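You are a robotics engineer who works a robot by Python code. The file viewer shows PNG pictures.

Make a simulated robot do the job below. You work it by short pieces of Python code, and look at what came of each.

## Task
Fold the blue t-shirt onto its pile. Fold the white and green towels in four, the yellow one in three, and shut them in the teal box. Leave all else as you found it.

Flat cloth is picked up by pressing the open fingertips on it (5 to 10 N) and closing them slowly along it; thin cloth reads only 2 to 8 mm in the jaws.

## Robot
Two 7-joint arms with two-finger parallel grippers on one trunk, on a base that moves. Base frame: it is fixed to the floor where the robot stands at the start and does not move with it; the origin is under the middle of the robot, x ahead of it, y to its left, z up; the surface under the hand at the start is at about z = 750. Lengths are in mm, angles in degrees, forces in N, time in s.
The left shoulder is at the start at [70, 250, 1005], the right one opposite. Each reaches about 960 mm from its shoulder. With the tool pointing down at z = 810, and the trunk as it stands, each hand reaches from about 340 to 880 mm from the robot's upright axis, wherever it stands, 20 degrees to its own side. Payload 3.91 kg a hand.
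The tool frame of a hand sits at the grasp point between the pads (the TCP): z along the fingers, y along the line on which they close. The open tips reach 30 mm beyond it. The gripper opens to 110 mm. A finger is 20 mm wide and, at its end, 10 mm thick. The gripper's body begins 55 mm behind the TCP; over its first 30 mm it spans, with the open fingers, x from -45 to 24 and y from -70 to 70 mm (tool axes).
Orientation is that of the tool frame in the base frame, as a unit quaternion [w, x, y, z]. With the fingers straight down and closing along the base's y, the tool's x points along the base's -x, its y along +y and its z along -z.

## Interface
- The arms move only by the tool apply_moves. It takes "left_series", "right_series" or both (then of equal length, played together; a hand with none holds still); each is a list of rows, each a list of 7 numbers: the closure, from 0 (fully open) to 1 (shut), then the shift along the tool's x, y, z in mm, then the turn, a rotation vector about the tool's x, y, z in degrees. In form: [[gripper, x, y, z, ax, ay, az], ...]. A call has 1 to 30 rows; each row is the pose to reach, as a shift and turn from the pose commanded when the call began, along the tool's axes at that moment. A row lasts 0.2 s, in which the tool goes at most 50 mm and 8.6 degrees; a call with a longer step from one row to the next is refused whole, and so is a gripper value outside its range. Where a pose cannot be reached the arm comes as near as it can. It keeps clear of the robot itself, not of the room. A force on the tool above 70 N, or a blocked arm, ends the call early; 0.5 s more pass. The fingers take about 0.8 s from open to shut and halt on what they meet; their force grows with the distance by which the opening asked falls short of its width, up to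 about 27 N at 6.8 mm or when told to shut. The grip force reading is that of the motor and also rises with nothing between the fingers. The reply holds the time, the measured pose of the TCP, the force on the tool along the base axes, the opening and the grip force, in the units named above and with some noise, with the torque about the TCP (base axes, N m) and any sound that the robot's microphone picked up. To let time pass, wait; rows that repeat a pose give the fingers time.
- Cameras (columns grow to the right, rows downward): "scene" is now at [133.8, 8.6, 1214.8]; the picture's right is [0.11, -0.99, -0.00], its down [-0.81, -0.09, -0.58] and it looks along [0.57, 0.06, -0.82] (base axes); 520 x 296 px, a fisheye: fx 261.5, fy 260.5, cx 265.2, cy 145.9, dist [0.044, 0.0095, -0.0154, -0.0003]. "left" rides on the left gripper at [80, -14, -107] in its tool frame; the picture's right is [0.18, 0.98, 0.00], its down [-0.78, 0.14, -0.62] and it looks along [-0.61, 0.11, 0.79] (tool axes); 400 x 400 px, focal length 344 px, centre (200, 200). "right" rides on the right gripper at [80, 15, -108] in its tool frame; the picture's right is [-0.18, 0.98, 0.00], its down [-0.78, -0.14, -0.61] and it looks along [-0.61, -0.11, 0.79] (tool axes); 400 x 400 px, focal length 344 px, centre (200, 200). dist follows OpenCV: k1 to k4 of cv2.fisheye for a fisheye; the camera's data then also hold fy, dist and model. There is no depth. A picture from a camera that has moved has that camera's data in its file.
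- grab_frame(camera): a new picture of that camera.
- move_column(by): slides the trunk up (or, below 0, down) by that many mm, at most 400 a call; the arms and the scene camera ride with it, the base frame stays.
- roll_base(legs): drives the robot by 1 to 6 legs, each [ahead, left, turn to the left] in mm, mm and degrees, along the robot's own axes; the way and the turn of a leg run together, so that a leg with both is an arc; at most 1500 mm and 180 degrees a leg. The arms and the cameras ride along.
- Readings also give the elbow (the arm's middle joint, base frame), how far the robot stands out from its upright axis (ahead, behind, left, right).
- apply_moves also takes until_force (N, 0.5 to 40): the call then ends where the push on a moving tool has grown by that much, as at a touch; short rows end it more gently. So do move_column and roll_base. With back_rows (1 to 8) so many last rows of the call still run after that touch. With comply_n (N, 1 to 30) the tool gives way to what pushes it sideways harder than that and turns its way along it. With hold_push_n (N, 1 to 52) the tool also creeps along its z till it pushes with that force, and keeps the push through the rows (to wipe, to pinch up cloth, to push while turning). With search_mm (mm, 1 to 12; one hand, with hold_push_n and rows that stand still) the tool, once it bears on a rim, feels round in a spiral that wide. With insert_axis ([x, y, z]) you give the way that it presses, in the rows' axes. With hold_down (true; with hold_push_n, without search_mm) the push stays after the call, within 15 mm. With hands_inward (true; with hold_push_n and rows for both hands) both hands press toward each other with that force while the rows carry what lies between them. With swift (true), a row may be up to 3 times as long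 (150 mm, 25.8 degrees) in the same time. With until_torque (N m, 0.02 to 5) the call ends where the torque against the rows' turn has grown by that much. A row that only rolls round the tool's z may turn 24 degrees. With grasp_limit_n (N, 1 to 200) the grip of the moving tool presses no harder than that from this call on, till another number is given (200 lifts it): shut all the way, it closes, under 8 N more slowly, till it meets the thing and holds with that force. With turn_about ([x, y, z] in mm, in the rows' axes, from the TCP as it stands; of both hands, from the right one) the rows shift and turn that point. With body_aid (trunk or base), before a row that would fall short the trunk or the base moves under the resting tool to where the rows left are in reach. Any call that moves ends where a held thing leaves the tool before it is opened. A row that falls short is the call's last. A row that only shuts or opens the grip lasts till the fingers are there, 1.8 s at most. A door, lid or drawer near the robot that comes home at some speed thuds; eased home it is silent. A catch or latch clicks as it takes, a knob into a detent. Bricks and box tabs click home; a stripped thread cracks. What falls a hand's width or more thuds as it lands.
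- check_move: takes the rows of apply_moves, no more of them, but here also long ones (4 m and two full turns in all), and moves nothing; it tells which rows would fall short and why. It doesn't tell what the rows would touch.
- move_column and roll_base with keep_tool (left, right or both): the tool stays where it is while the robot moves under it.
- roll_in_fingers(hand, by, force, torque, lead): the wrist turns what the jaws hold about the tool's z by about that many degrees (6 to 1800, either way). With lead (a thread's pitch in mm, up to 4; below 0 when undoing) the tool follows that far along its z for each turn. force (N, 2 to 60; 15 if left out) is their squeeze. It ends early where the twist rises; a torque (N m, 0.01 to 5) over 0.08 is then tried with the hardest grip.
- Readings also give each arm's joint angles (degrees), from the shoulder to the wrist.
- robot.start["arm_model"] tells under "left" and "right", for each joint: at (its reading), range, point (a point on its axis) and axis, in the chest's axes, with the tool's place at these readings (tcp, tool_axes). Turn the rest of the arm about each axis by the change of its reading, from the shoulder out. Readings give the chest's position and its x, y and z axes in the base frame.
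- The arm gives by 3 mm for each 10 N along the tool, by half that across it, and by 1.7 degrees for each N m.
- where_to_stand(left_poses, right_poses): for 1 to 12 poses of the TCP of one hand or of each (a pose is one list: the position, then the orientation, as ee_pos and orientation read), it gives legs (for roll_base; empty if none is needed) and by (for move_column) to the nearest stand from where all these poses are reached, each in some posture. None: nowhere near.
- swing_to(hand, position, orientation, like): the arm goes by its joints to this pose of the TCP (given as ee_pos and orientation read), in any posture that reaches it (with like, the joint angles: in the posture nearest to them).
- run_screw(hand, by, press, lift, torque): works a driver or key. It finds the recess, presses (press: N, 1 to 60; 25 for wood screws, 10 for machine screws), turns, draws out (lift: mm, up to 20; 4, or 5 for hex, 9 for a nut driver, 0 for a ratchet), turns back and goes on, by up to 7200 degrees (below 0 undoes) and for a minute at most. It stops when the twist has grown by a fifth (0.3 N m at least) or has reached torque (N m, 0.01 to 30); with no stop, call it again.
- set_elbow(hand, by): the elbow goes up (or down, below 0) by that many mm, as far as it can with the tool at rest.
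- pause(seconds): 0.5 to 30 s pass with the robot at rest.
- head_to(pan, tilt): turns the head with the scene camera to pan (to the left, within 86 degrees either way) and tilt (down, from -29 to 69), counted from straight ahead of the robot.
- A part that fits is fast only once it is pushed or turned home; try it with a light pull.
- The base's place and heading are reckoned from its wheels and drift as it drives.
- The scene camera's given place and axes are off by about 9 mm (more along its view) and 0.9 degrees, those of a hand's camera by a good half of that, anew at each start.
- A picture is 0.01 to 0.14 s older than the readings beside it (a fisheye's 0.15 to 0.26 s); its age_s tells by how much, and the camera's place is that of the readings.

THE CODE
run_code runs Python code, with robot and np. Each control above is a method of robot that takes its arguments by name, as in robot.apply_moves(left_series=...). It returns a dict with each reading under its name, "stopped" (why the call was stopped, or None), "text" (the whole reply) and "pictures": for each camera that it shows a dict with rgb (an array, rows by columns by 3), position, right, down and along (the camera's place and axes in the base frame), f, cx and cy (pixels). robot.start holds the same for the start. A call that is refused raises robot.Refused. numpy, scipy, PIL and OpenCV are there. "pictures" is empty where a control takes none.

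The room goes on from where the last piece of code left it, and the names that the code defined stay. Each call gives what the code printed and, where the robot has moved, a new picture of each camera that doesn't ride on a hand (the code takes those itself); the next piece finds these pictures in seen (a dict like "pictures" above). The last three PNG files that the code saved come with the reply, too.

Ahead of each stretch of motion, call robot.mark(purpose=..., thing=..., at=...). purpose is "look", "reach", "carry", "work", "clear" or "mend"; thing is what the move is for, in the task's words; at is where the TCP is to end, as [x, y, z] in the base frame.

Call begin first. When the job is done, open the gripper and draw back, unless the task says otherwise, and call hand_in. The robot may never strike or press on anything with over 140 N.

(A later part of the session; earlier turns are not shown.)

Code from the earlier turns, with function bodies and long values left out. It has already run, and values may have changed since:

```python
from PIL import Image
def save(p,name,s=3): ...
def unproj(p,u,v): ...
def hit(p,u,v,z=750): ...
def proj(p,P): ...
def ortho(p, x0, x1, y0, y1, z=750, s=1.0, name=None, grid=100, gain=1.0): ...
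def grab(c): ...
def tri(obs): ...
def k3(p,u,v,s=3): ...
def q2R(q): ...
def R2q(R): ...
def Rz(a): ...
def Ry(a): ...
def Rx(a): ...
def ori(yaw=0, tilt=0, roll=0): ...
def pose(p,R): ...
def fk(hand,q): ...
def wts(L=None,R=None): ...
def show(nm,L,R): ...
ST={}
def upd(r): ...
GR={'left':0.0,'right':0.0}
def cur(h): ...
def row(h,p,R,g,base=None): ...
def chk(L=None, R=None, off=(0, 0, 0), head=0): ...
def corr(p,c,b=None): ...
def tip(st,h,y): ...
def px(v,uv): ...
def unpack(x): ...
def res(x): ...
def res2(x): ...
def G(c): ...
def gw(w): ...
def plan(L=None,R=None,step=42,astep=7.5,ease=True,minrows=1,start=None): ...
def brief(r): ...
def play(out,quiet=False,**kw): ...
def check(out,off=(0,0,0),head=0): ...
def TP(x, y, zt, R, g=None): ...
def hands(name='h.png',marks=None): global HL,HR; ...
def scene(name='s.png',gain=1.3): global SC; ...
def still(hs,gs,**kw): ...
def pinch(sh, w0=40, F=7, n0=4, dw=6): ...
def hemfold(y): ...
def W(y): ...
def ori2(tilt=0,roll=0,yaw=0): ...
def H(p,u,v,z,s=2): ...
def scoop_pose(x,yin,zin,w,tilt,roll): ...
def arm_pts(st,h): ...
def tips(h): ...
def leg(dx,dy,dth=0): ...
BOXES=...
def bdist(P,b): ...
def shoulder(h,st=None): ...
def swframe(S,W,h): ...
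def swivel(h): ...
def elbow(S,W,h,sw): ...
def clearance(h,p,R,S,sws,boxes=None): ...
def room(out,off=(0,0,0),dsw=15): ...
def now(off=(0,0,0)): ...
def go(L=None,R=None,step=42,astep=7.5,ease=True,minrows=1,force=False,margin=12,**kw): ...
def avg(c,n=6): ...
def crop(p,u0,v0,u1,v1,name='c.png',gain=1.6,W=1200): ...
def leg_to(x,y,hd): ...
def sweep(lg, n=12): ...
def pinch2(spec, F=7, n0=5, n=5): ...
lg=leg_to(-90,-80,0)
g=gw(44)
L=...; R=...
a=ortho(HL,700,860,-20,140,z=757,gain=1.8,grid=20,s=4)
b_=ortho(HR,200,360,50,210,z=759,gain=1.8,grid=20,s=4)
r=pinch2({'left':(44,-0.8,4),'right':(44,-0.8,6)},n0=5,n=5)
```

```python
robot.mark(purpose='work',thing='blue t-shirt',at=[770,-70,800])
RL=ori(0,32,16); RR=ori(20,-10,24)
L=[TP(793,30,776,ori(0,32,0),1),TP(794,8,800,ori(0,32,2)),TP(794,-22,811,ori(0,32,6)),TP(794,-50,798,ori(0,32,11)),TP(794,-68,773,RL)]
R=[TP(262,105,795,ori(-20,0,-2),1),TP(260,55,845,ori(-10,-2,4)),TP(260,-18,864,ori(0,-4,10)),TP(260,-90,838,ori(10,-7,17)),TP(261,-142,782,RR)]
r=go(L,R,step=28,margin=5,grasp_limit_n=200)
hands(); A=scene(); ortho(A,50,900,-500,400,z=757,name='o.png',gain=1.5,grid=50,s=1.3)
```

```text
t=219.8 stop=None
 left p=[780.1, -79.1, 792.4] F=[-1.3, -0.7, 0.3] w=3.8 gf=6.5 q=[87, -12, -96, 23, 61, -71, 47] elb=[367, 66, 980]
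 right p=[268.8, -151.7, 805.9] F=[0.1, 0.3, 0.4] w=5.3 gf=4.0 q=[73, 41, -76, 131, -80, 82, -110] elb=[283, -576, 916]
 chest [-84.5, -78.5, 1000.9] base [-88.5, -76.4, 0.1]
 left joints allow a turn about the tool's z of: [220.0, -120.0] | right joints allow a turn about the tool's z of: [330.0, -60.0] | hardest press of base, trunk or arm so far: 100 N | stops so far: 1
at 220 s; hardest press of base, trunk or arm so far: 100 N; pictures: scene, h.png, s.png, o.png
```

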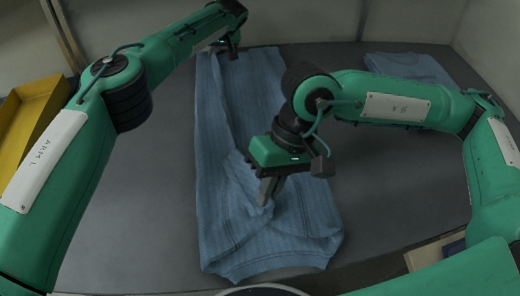

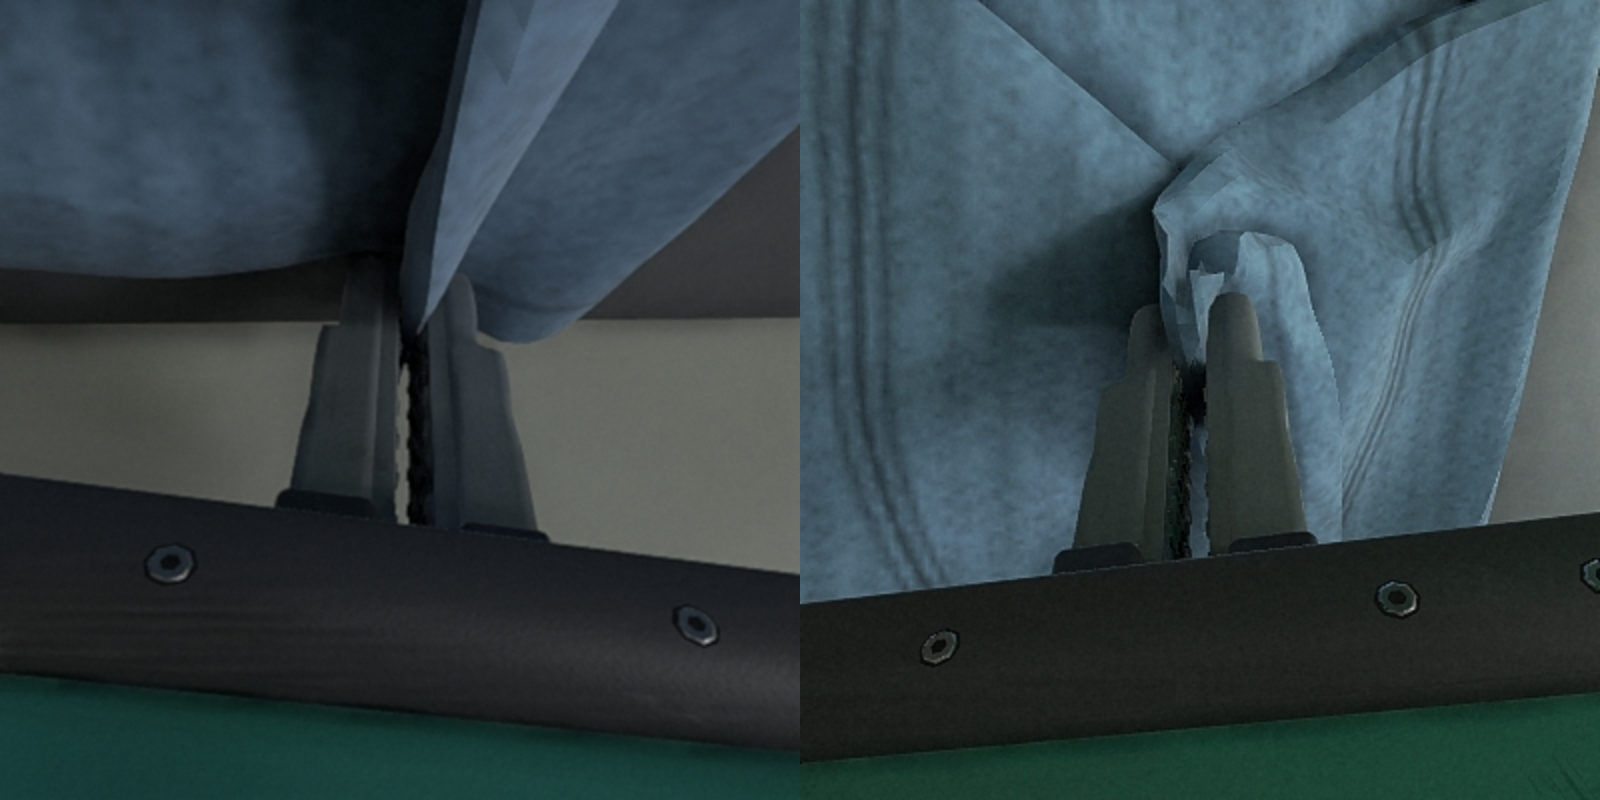

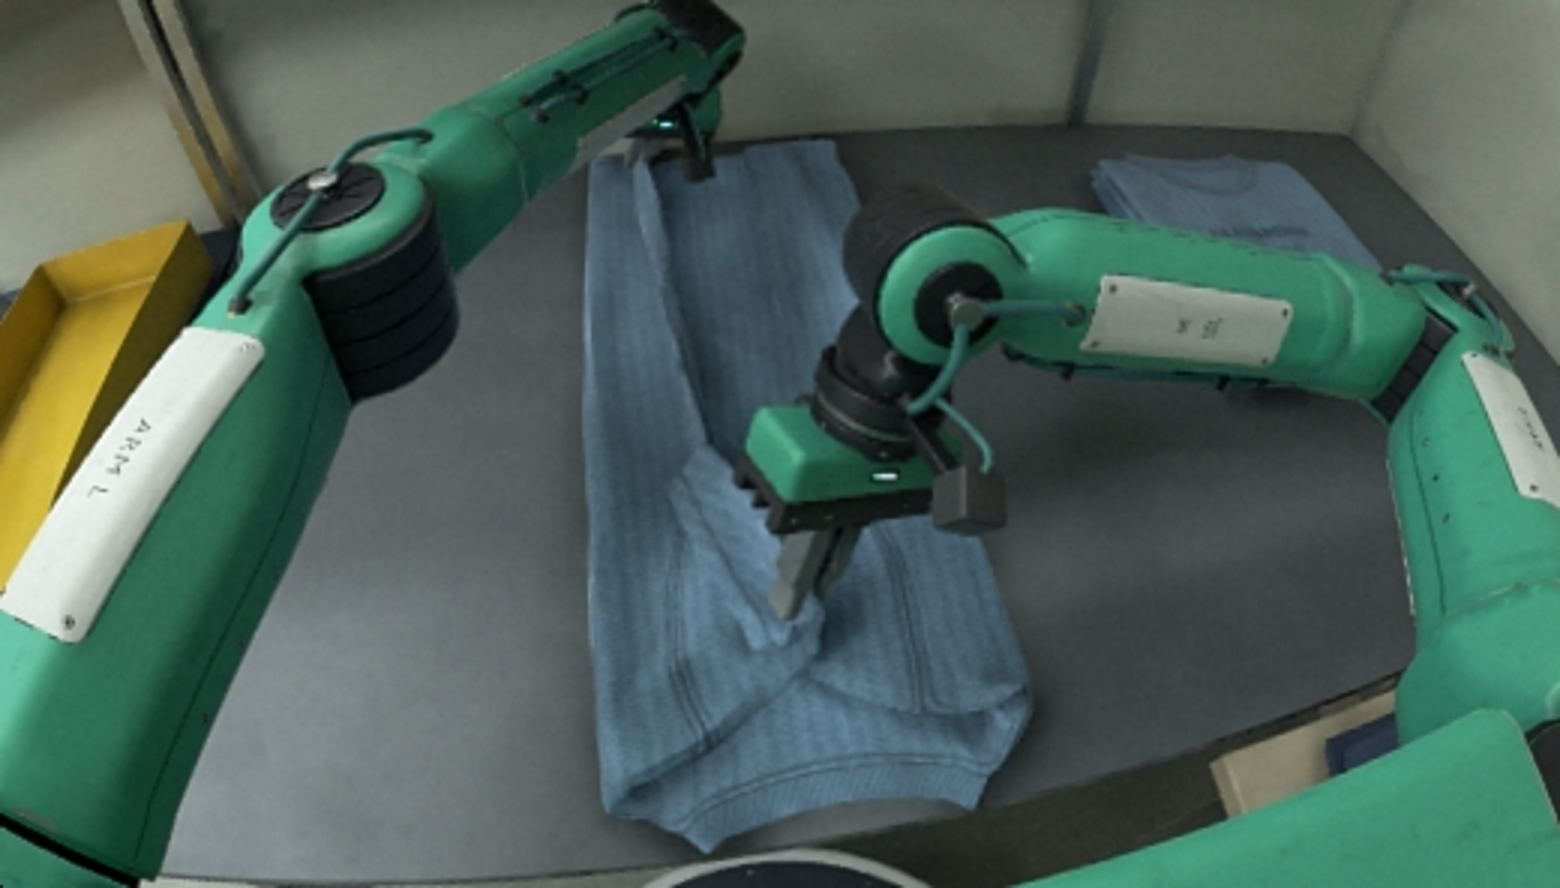

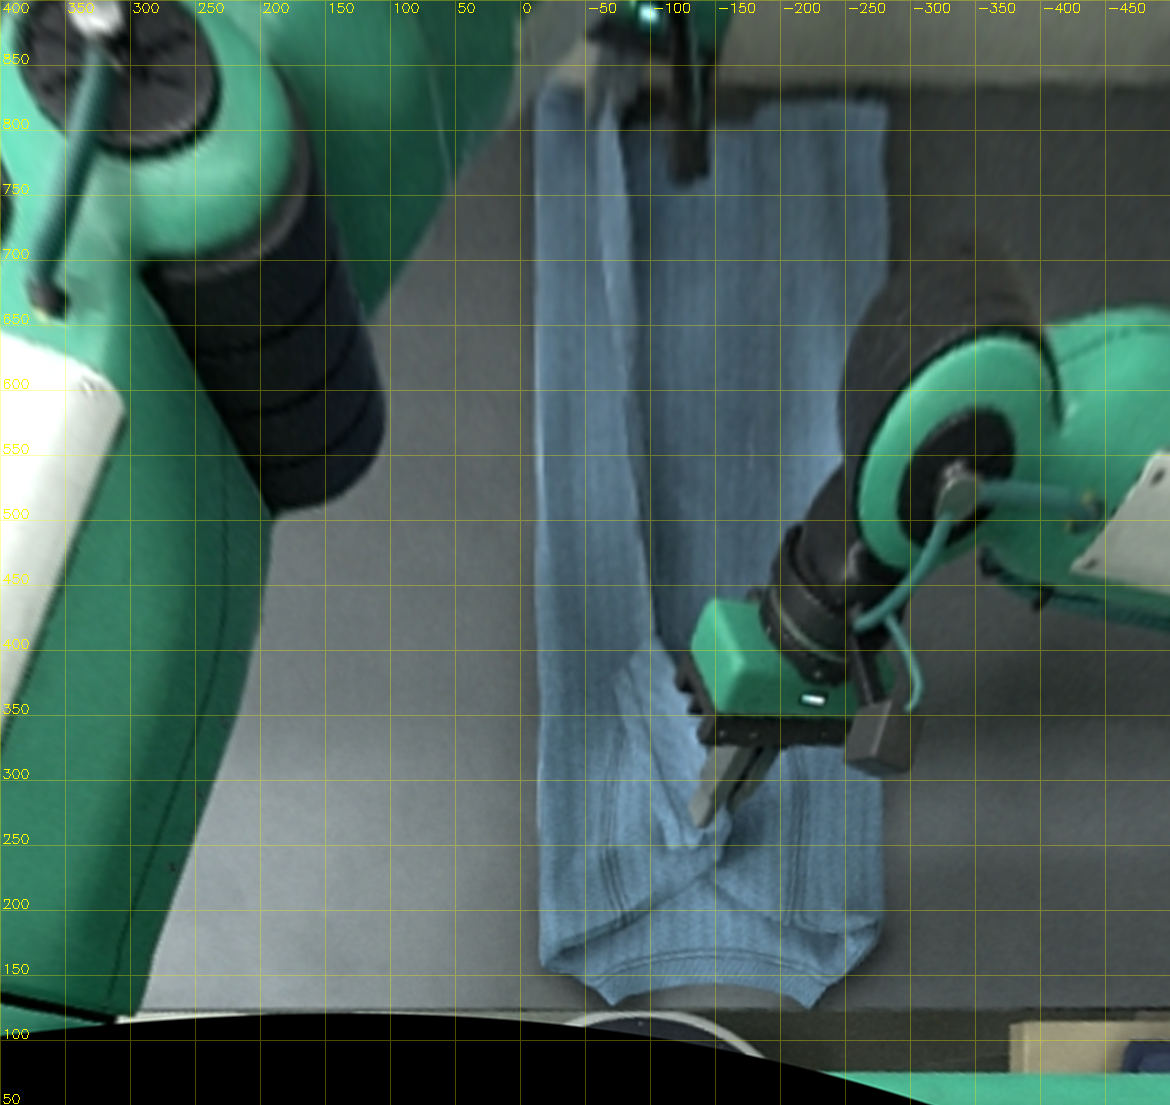

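```python
print(BOXES)
SC=avg('scene',4); save({'rgb':np.clip(SC['rgb']*1.3,0,255)},'s.png')
ortho(SC,80,880,-860,200,z=757,s=1.2,name='o.png',gain=1.4)
hands()
print({k:ST[k] for k in ST})
```

```text
{'shelf': ((543, -650, 1170), (850, 1500, 1191)), 'wall': ((840, -2000, 0), (1000, 2000, 3000)), 'rshelf': ((-800, -1100, 1170), (120, -822, 1330))}
{'stopped': None, 'time': 219.8, 'left_ee_pos': [780.1, -79.1, 792.4], 'left_orientation': [0.272, -0.037, 0.952, 0.134], 'left_ft_force': [-1.3, -0.7, 0.3], 'left_torque': [0.07, -0.11, -0.01], 'left_grip_width': 3.8, 'left_grasp_force': 6.5, 'left_joint angles': [87.2, -12.5, -96.2, 22.8, 60.7, -71.0, 46.9], 'left_elbow': [367.1, 65.9, 980.0], 'right_ee_pos': [268.8, -151.7, 805.9], 'right_orientation': [-0.119, -0.151, 0.963, 0.189], 'right_ft_force': [0.1, 0.3, 0.4], 'right_torque': [-0.05, -0.05, 0.0], 'right_grip_width': 5.3, 'right_grasp_force': 4.0, 'right_joint angles': [73.3, 41.1, -75.9, 130.9, -80.3, 81.6, -110.1], 'right_elbow': [283.0, -576.1, 915.9], 'trunk travel left (down, up)': [-436.0, 504.0], 'robot x, y, heading': [-88.5, -76.4, 0.1], 'stands out': [900.0, 290.0, 320.0, 570.0], 'chest position': [-84.5, -78.5, 1000.9], 'chest axes': [[1.0, -0.0008, -0.0044], [0.0008, 1.0, 0.0011], [0.0044, -0.0011, 1.0]], 'head pan, tilt': [-9.9, 50.0], 'arm_model': {'left': {'at': [106.43, 44.24, -86.86, 118.72, 107.26, -96.71, 75.49], 'range': [[-66.0, 170.0], [-23.0, 147.0], [-147.0, 147.0], [2.0, 144.0], [-164.0, 164.0], [-115.0, 115.0], [-172.0, 172.0]], 'point': [[66.4, 174.5, 0.5], [66.4, 250.1, 0.5], [148.8, 333.9, 25.1], [354.0, 514.9, 87.6], [400.9, 406.3, 108.1], [461.7, 164.1, 138.9], [462.2, 163.9, 83.9]], 'axis': [[0.0, -1.0, 0.0001], [-0.2862, 0.0001, 0.9582], [-0.6865, -0.6977, -0.205], [0.3224, -0.0393,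 -0.9458], [-0.2417, 0.9626, -0.1224], [-0.9697, -0.2444, -0.0067], [-0.0079, 0.0038, 1.0]], 'slides': [False, False, False, False, False, False, False], 'tcp': [463.2, 163.4, -51.1], 'tool_axes': [[-0.9999, 0.0064, -0.0079], [0.0064, 1.0, -0.0037], [0.0079, -0.0038, -1.0]]}, 'right': {'at': [102.67, 50.71, -84.98, 122.83, -75.47, 98.24, -106.47], 'range': [[-66.0, 170.0], [-23.0, 147.0], [-147.0, 147.0], [2.0, 144.0], [-164.0, 164.0], [-115.0, 115.0], [-172.0, 172.0]], 'point': [[66.4, -174.3, 0.6], [66.4, -249.9, 0.6], [140.5, -342.7, 17.6], [327.9, -546.8, 62.2], [379.4, -440.6, 83.9], [450.0, -201.6, 119.0], [450.5, -202.0, 64.0]], 'axis': [[0.0, -1.0, 0.0001], [0.2229, -0.0001, -0.9749], [0.6173, -0.774, 0.1412], [-0.2881, -0.0553, 0.956], [0.2805, 0.9497, 0.1395], [-0.9586, 0.2846, -0.0099], [0.0083, -0.0065, -0.9999]], 'slides': [False, False, False, False, False, False, False], 'tcp': [451.6, -202.9, -71.0], 'tool_axes': [[-1.0, 0.0012, -0.0084], [0.0013, 1.0, -0.0065], [0.0083, -0.0065, -0.9999]]}}, "left joints allow a turn about the tool's z of": [220.0, -120.0], "right joints allow a turn about the tool's z of": [330.0, -60.0], 'left_mean force': [-0.64, 0.59, 7.26], 'right_mean force': [0.36, 1.32, 5.87], 'the left forearm leant on something, up to 103 N': '', 'hardest press of base, trunk or arm so far': '100 N', 'stops so far': 1, 'stopped in row 6 (left hand)': 'the arm was blocked (forearm on something outside); the commanded pose is now the measured one'}
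at 220 s; hardest press of base, trunk or arm so far: 100 N; pictures: s.png, o.png, h.png
```

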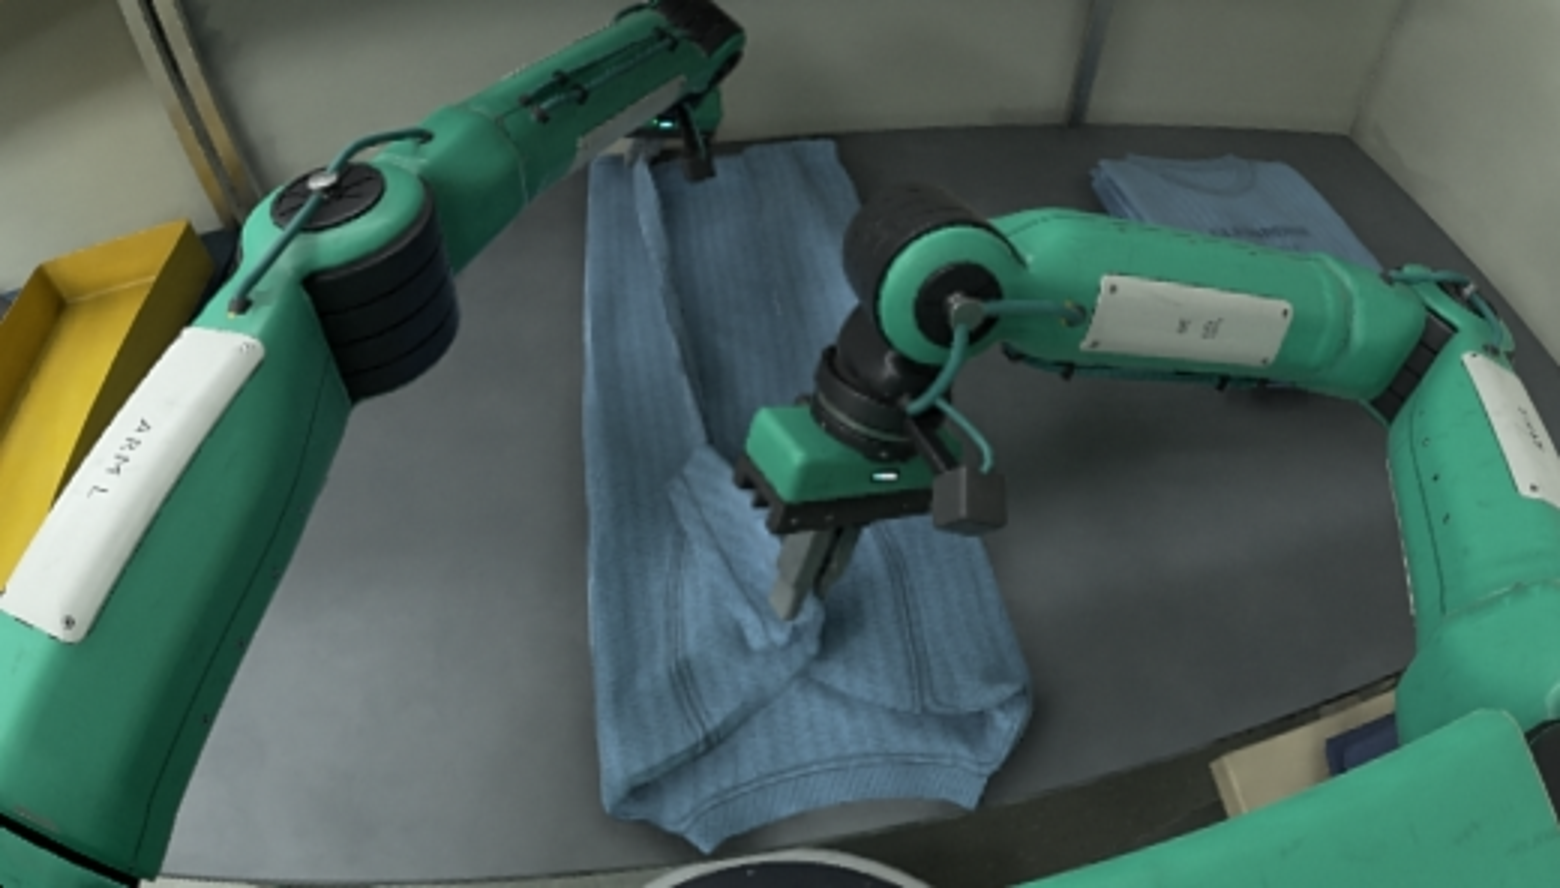

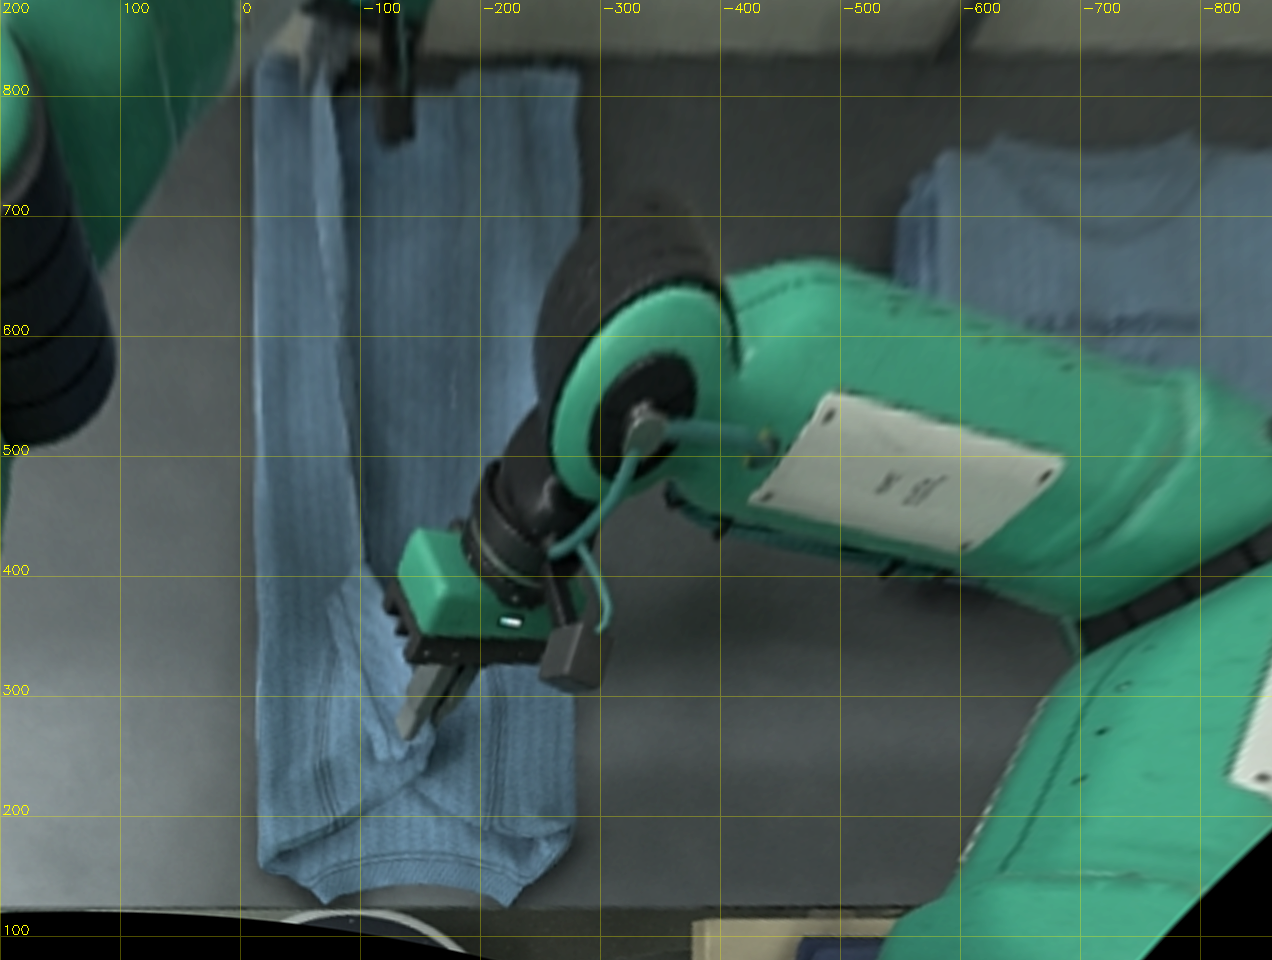

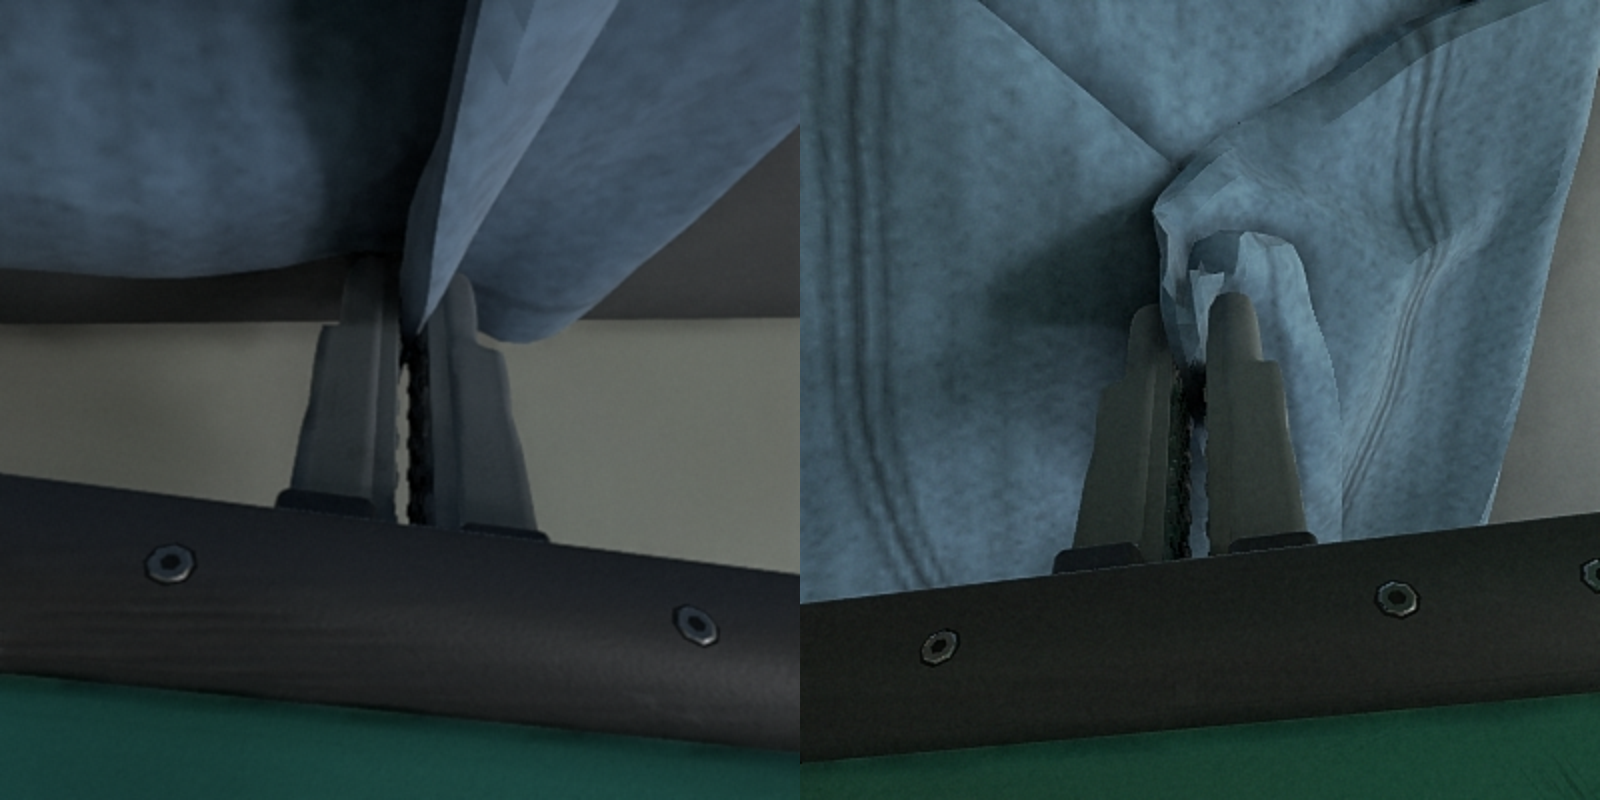

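```python
RL=cur('left')[1]; RR=cur('right')[1]
print(tips('left'),tips('right'),GR)
Y0=ori(-90,0,0)
off=np.array([141.,69.,0])
tl=tips('left'); tr=tips('right')
L=[TP(tl[0]-3,tl[1]-22,tl[2]+6,RL,gw(26)),TP(tl[0]-40,tl[1]-25,tl[2]+45,ori(0,30,10),gw(30)),TP(560,-10,850,ori(-45,15,0),gw(42)),TP(175+141,-30+69,850,Y0,gw(42))]
R=[TP(tr[0]+3,tr[1]-20,tr[2]+8,RR,gw(26)),TP(tr[0]+12,tr[1]-32,tr[2]+40,ori(12,-8,18),gw(30)),TP(305,-185,850,ori(-40,0,5),gw(42)),TP(190+141,-263+69,850,Y0,gw(42))]
out=plan(L,R); print(len(out['left']),check(out),room(out))
print(sweep(leg(-141,-69)))
```

```text
[794.84 -71.11 768.73] [ 260.5  -142.19  779.79] {'left': 1.0, 'right': 1.0}
17 every row is in reach {'left': (41, 'hand/wall', 0), 'right': (179, 'fore/shelf', 16)}
({'left': (39, 'hand/wall'), 'right': (237, 'fore/shelf')}, 388)
at 220 s; hardest press of base, trunk or arm so far: 100 N; pictures: scene
```

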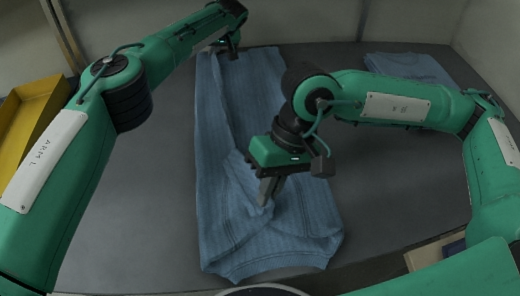

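```python
robot.mark(purpose='clear',thing='blue t-shirt',at=[316,39,879])
still(['left','right'],[gw(26)])
r=go(L,R)
robot.mark(purpose='reach',thing='blue t-shirt',at=[175,-30,879])
r=upd(robot.roll_base(legs=[leg(-141,-69)])); brief(r)
SC=avg('scene',4); save({'rgb':np.clip(SC['rgb']*1.3,0,255)},'s.png')
ortho(SC,80,880,-860,200,z=757,s=1.2,name='o.png',gain=1.4)
hands()
```

```text
t=226.4 stop=None
 left p=[315.6, 38.3, 877.9] F=[-0.2, -0.8, 0.1] w=43.0 gf=0.0 q=[97, 39, -85, 130, 100, -94, 2] elb=[303, 407, 1043]
 right p=[330.7, -193.8, 879.8] F=[-0.1, 0.3, 0.2] w=42.2 gf=0.0 q=[95, 38, -82, 127, -81, 96, 0] elb=[305, -561, 1029]
 chest [-85.5, -77.4, 999.2] base [-88.5, -76.4, 0.1]
 left joints allow a turn about the tool's z of: [170.0, -170.0] | right joints allow a turn about the tool's z of: [170.0, -170.0] | hardest press of base, trunk or arm so far: 100 N | stops so far: 1
t=228.1 stop=None
 left p=[174.5, -33.4, 878.2] F=[-0.4, -0.5, -0.4] w=43.0 gf=0.0 q=[97, 39, -85, 130, 100, -94, 2] elb=[164, 336, 1043]
 right p=[188.7, -265.5, 879.6] F=[-0.1, 0.1, 0.3] w=42.2 gf=0.0 q=[95, 38, -82, 127, -81, 96, 0] elb=[161, -632, 1029]
 chest [-227.2, -147.2, 999.4] base [-232.7, -147.9, -0.2]
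 hardest press of base, trunk or arm so far: 100 N | stops so far: 1
at 228 s; hardest press of base, trunk or arm so far: 100 N; pictures: scene, s.png, o.png, h.png
```

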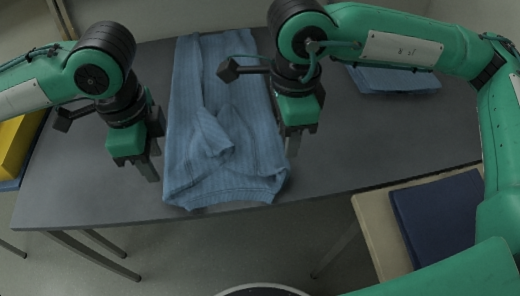

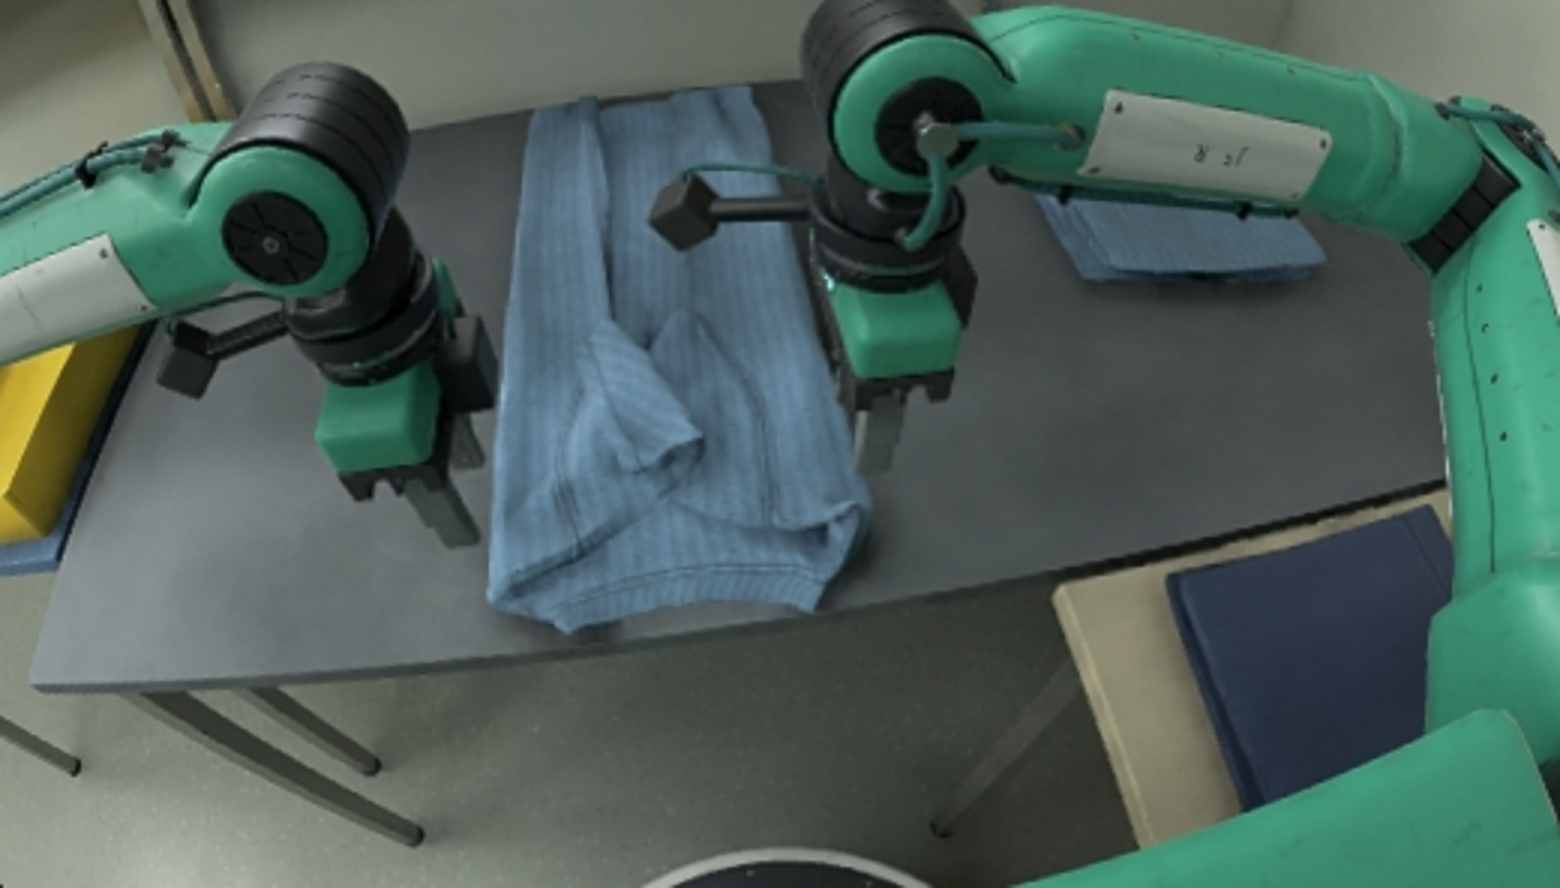

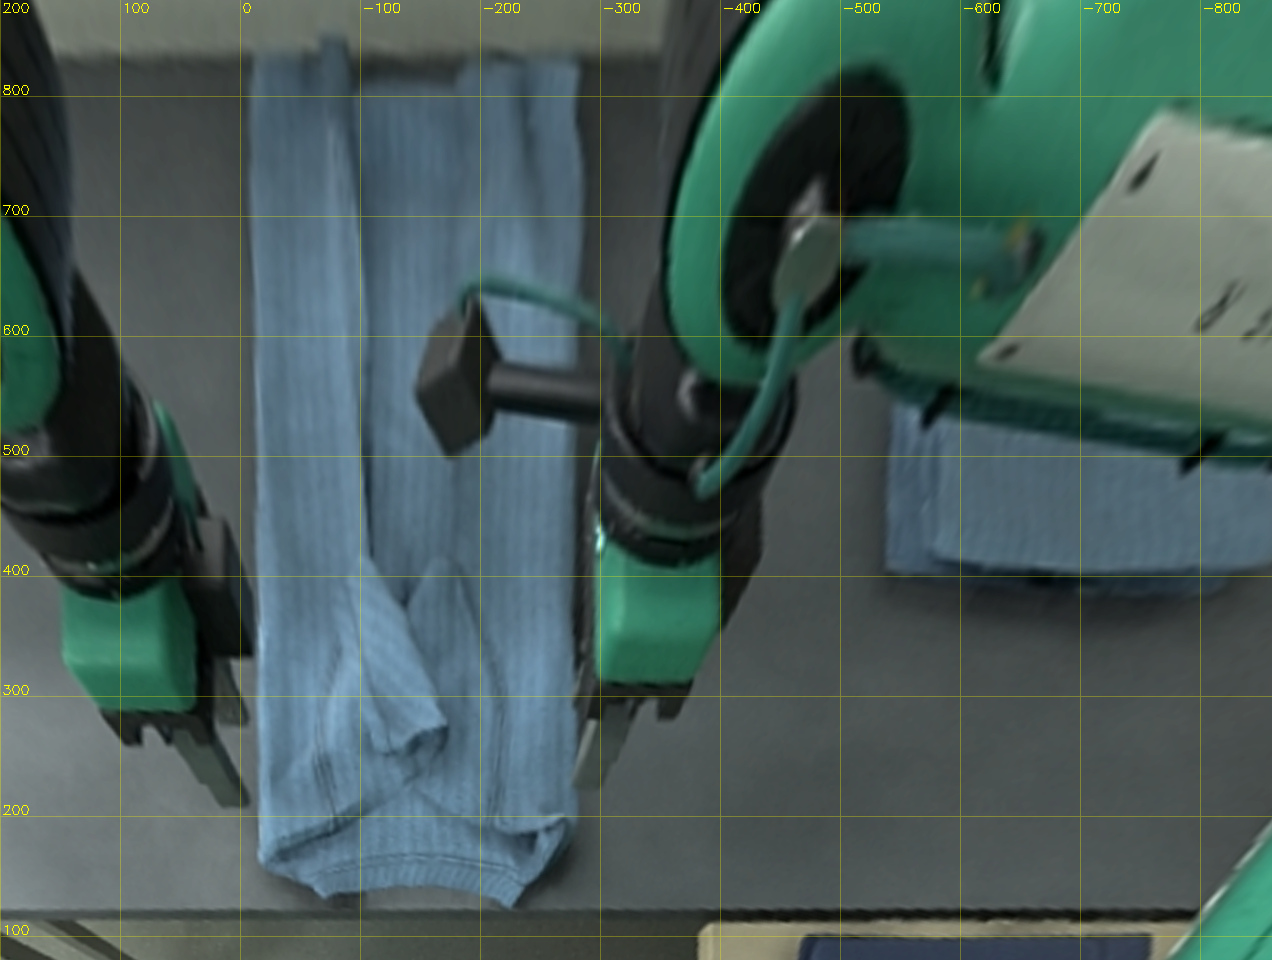

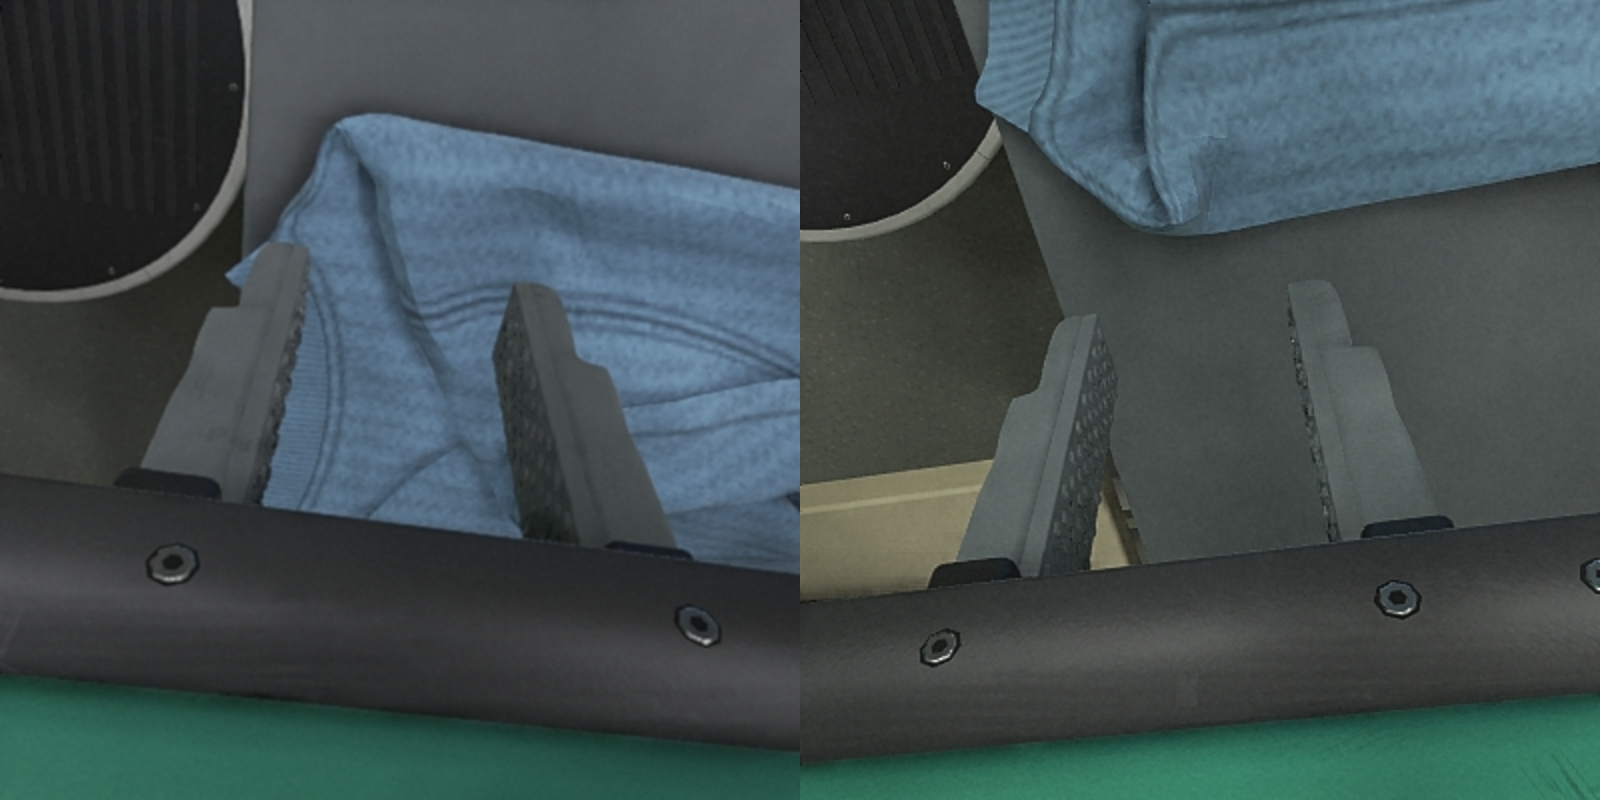

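```python
a=ortho(HL,110,260,-110,30,z=758,s=4,grid=20,gain=1.4); b=ortho(HR,110,260,-330,-190,z=758,s=4,grid=20,gain=1.4)
Image.fromarray(np.hstack([a,b])).save('a.png')
ortho(SC,110,260,-330,30,z=758,s=3.5,grid=20,gain=1.4,name='b.png')
print(tri([k3(SC,495,603),k3(HL,338,122,2)]))
print(tri([k3(SC,862,508),k3(HR,1172-800,225,2)]))
print(tri([k3(SC,815,610),k3(HR,978-800,97,2)]))
print(tri([k3(SC,568,632),k3(HL,226,277,2)]))
print(tri([k3(SC,775,525),k3(HR,1147-800,15,2)]))
```

```text
(array([153.6, -24. , 767.6]), [0.7, 0.7])
(array([ 180.1, -268.6,  780.7]), [0.0, 0.0])
(array([ 125.1, -227.1,  755. ]), [0.5, 0.5])
(array([122.8, -75.2, 778.3]), [0.4, 0.4])
(array([ 184.3, -211.7,  768.6]), [0.0, 0.0])
at 228 s; hardest press of base, trunk or arm so far: 100 N; pictures: a.png, b.png
```

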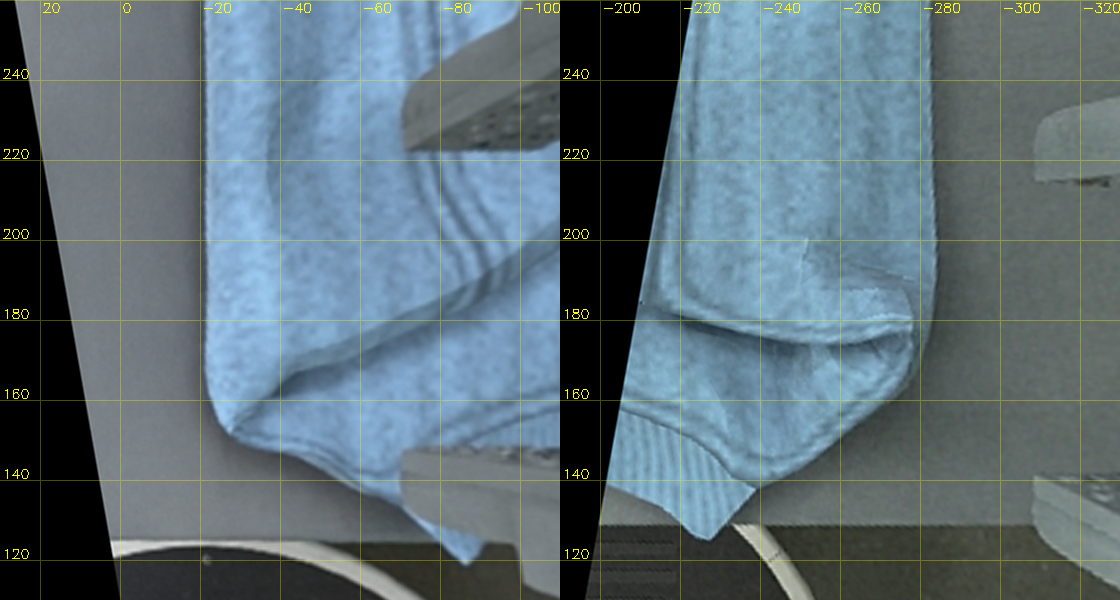

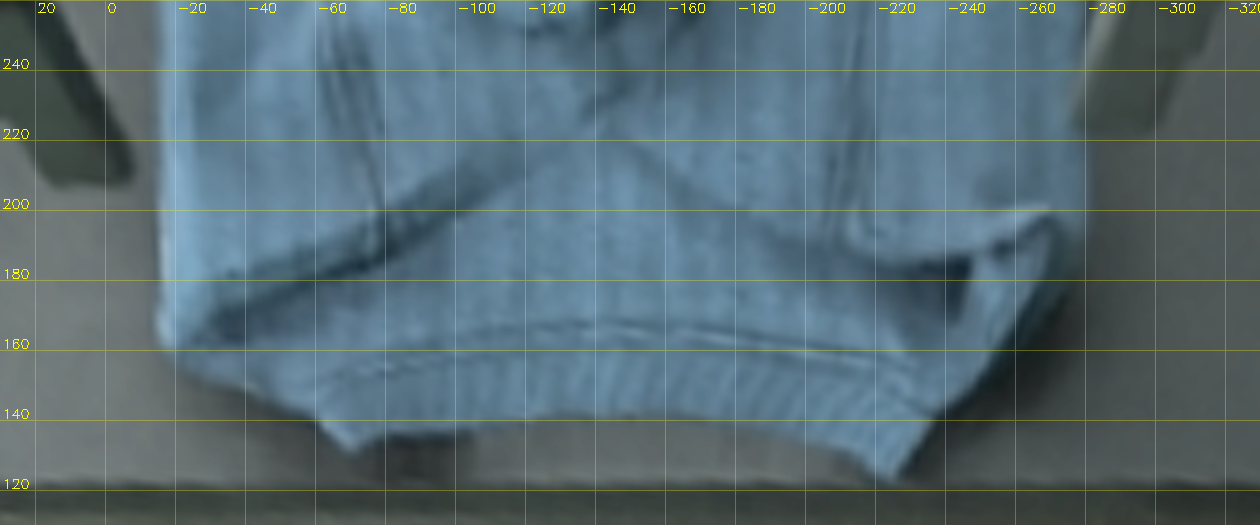

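```python
R6=ori(-90,0,6)
def inpose(x,y,z,w,R,side=1):
    # place of the pad face tip of the finger on tool side*y
    return (np.array([x,y,z],float)+R@np.array([0,-side*w/2,-29.]),R,gw(w))
robot.mark(purpose='reach',thing='blue t-shirt',at=[156,-35,790])
PL=inpose(178,-35,763,40,R6); PR=inpose(191,-262,764,52,R6)
up=np.array([0,0,35.])
r=go([(PL[0]+up,R6,PL[2]),PL],[(PR[0]+up,R6,PR[2]),PR],step=35)
hands()
```

```text
t=229.4 stop=None
 left p=[155.1, -35.1, 789.8] F=[-0.4, -0.5, 0.2] w=39.8 gf=0.2 q=[89, 38, -93, 137, 81, -89, 9] elb=[169, 333, 994]
 right p=[163.1, -261.6, 789.5] F=[-0.1, 0.2, 0.0] w=51.1 gf=0.1 q=[87, 38, -90, 135, -100, 91, 7] elb=[163, -631, 980]
 chest [-226.5, -146.7, 999.2] base [-232.5, -147.8, -0.2]
 left joints allow a turn about the tool's z of: [180.0, -160.0] | right joints allow a turn about the tool's z of: [170.0, -180.0] | hardest press of base, trunk or arm so far: 100 N | stops so far: 1
at 229 s; hardest press of base, trunk or arm so far: 100 N; pictures: scene, h.png
```

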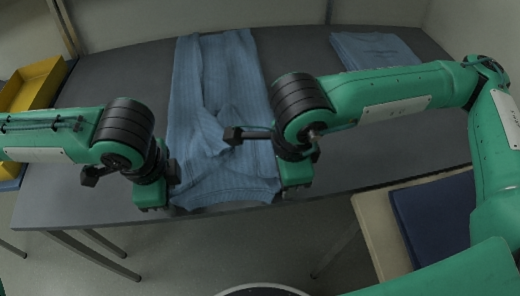

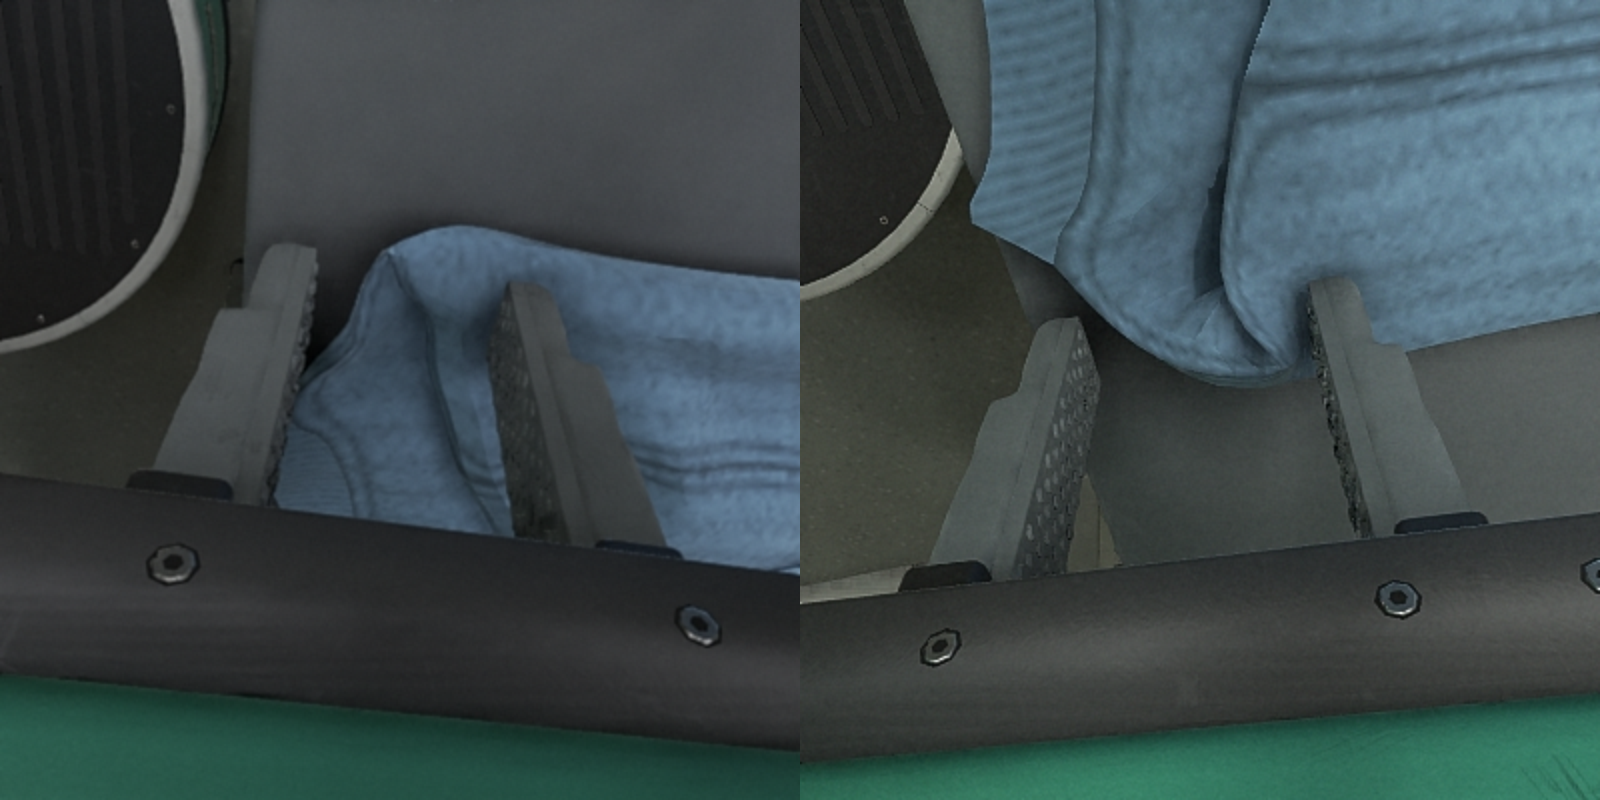

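```python
r=pinch2({'left':(40,1,5),'right':(52,1,6)},F=7,n0=4,n=5)
print(tips('left'),tips('right'))
hands()
```

```text
t=232.2 stop=None
 left p=[173.2, -35.0, 786.7] F=[-1.7, -1.3, 6.5] w=6.0 gf=7.4 q=[89, 39, -93, 134, 80, -88, 6] elb=[167, 336, 991]
 right p=[186.2, -261.3, 785.6] F=[-1.6, -0.6, 8.0] w=6.2 gf=8.2 q=[86, 38, -90, 132, -100, 90, 3] elb=[162, -632, 977]
 chest [-227.6, -147.2, 999.3] base [-232.6, -147.8, -0.2]
 left_mean force: [-1.91, -1.45, 6.95] | right_mean force: [-1.34, 0.01, 5.7] | left joints allow a turn about the tool's z of: [180.0, -170.0] | right joints allow a turn about the tool's z of: [170.0, -170.0] | hardest press of base, trunk or arm so far: 100 N | stops so far: 1
[176.35 -35.13 757.87] [ 189.23 -261.22  756.76]
at 232 s; hardest press of base, trunk or arm so far: 100 N; pictures: scene, h.png
```

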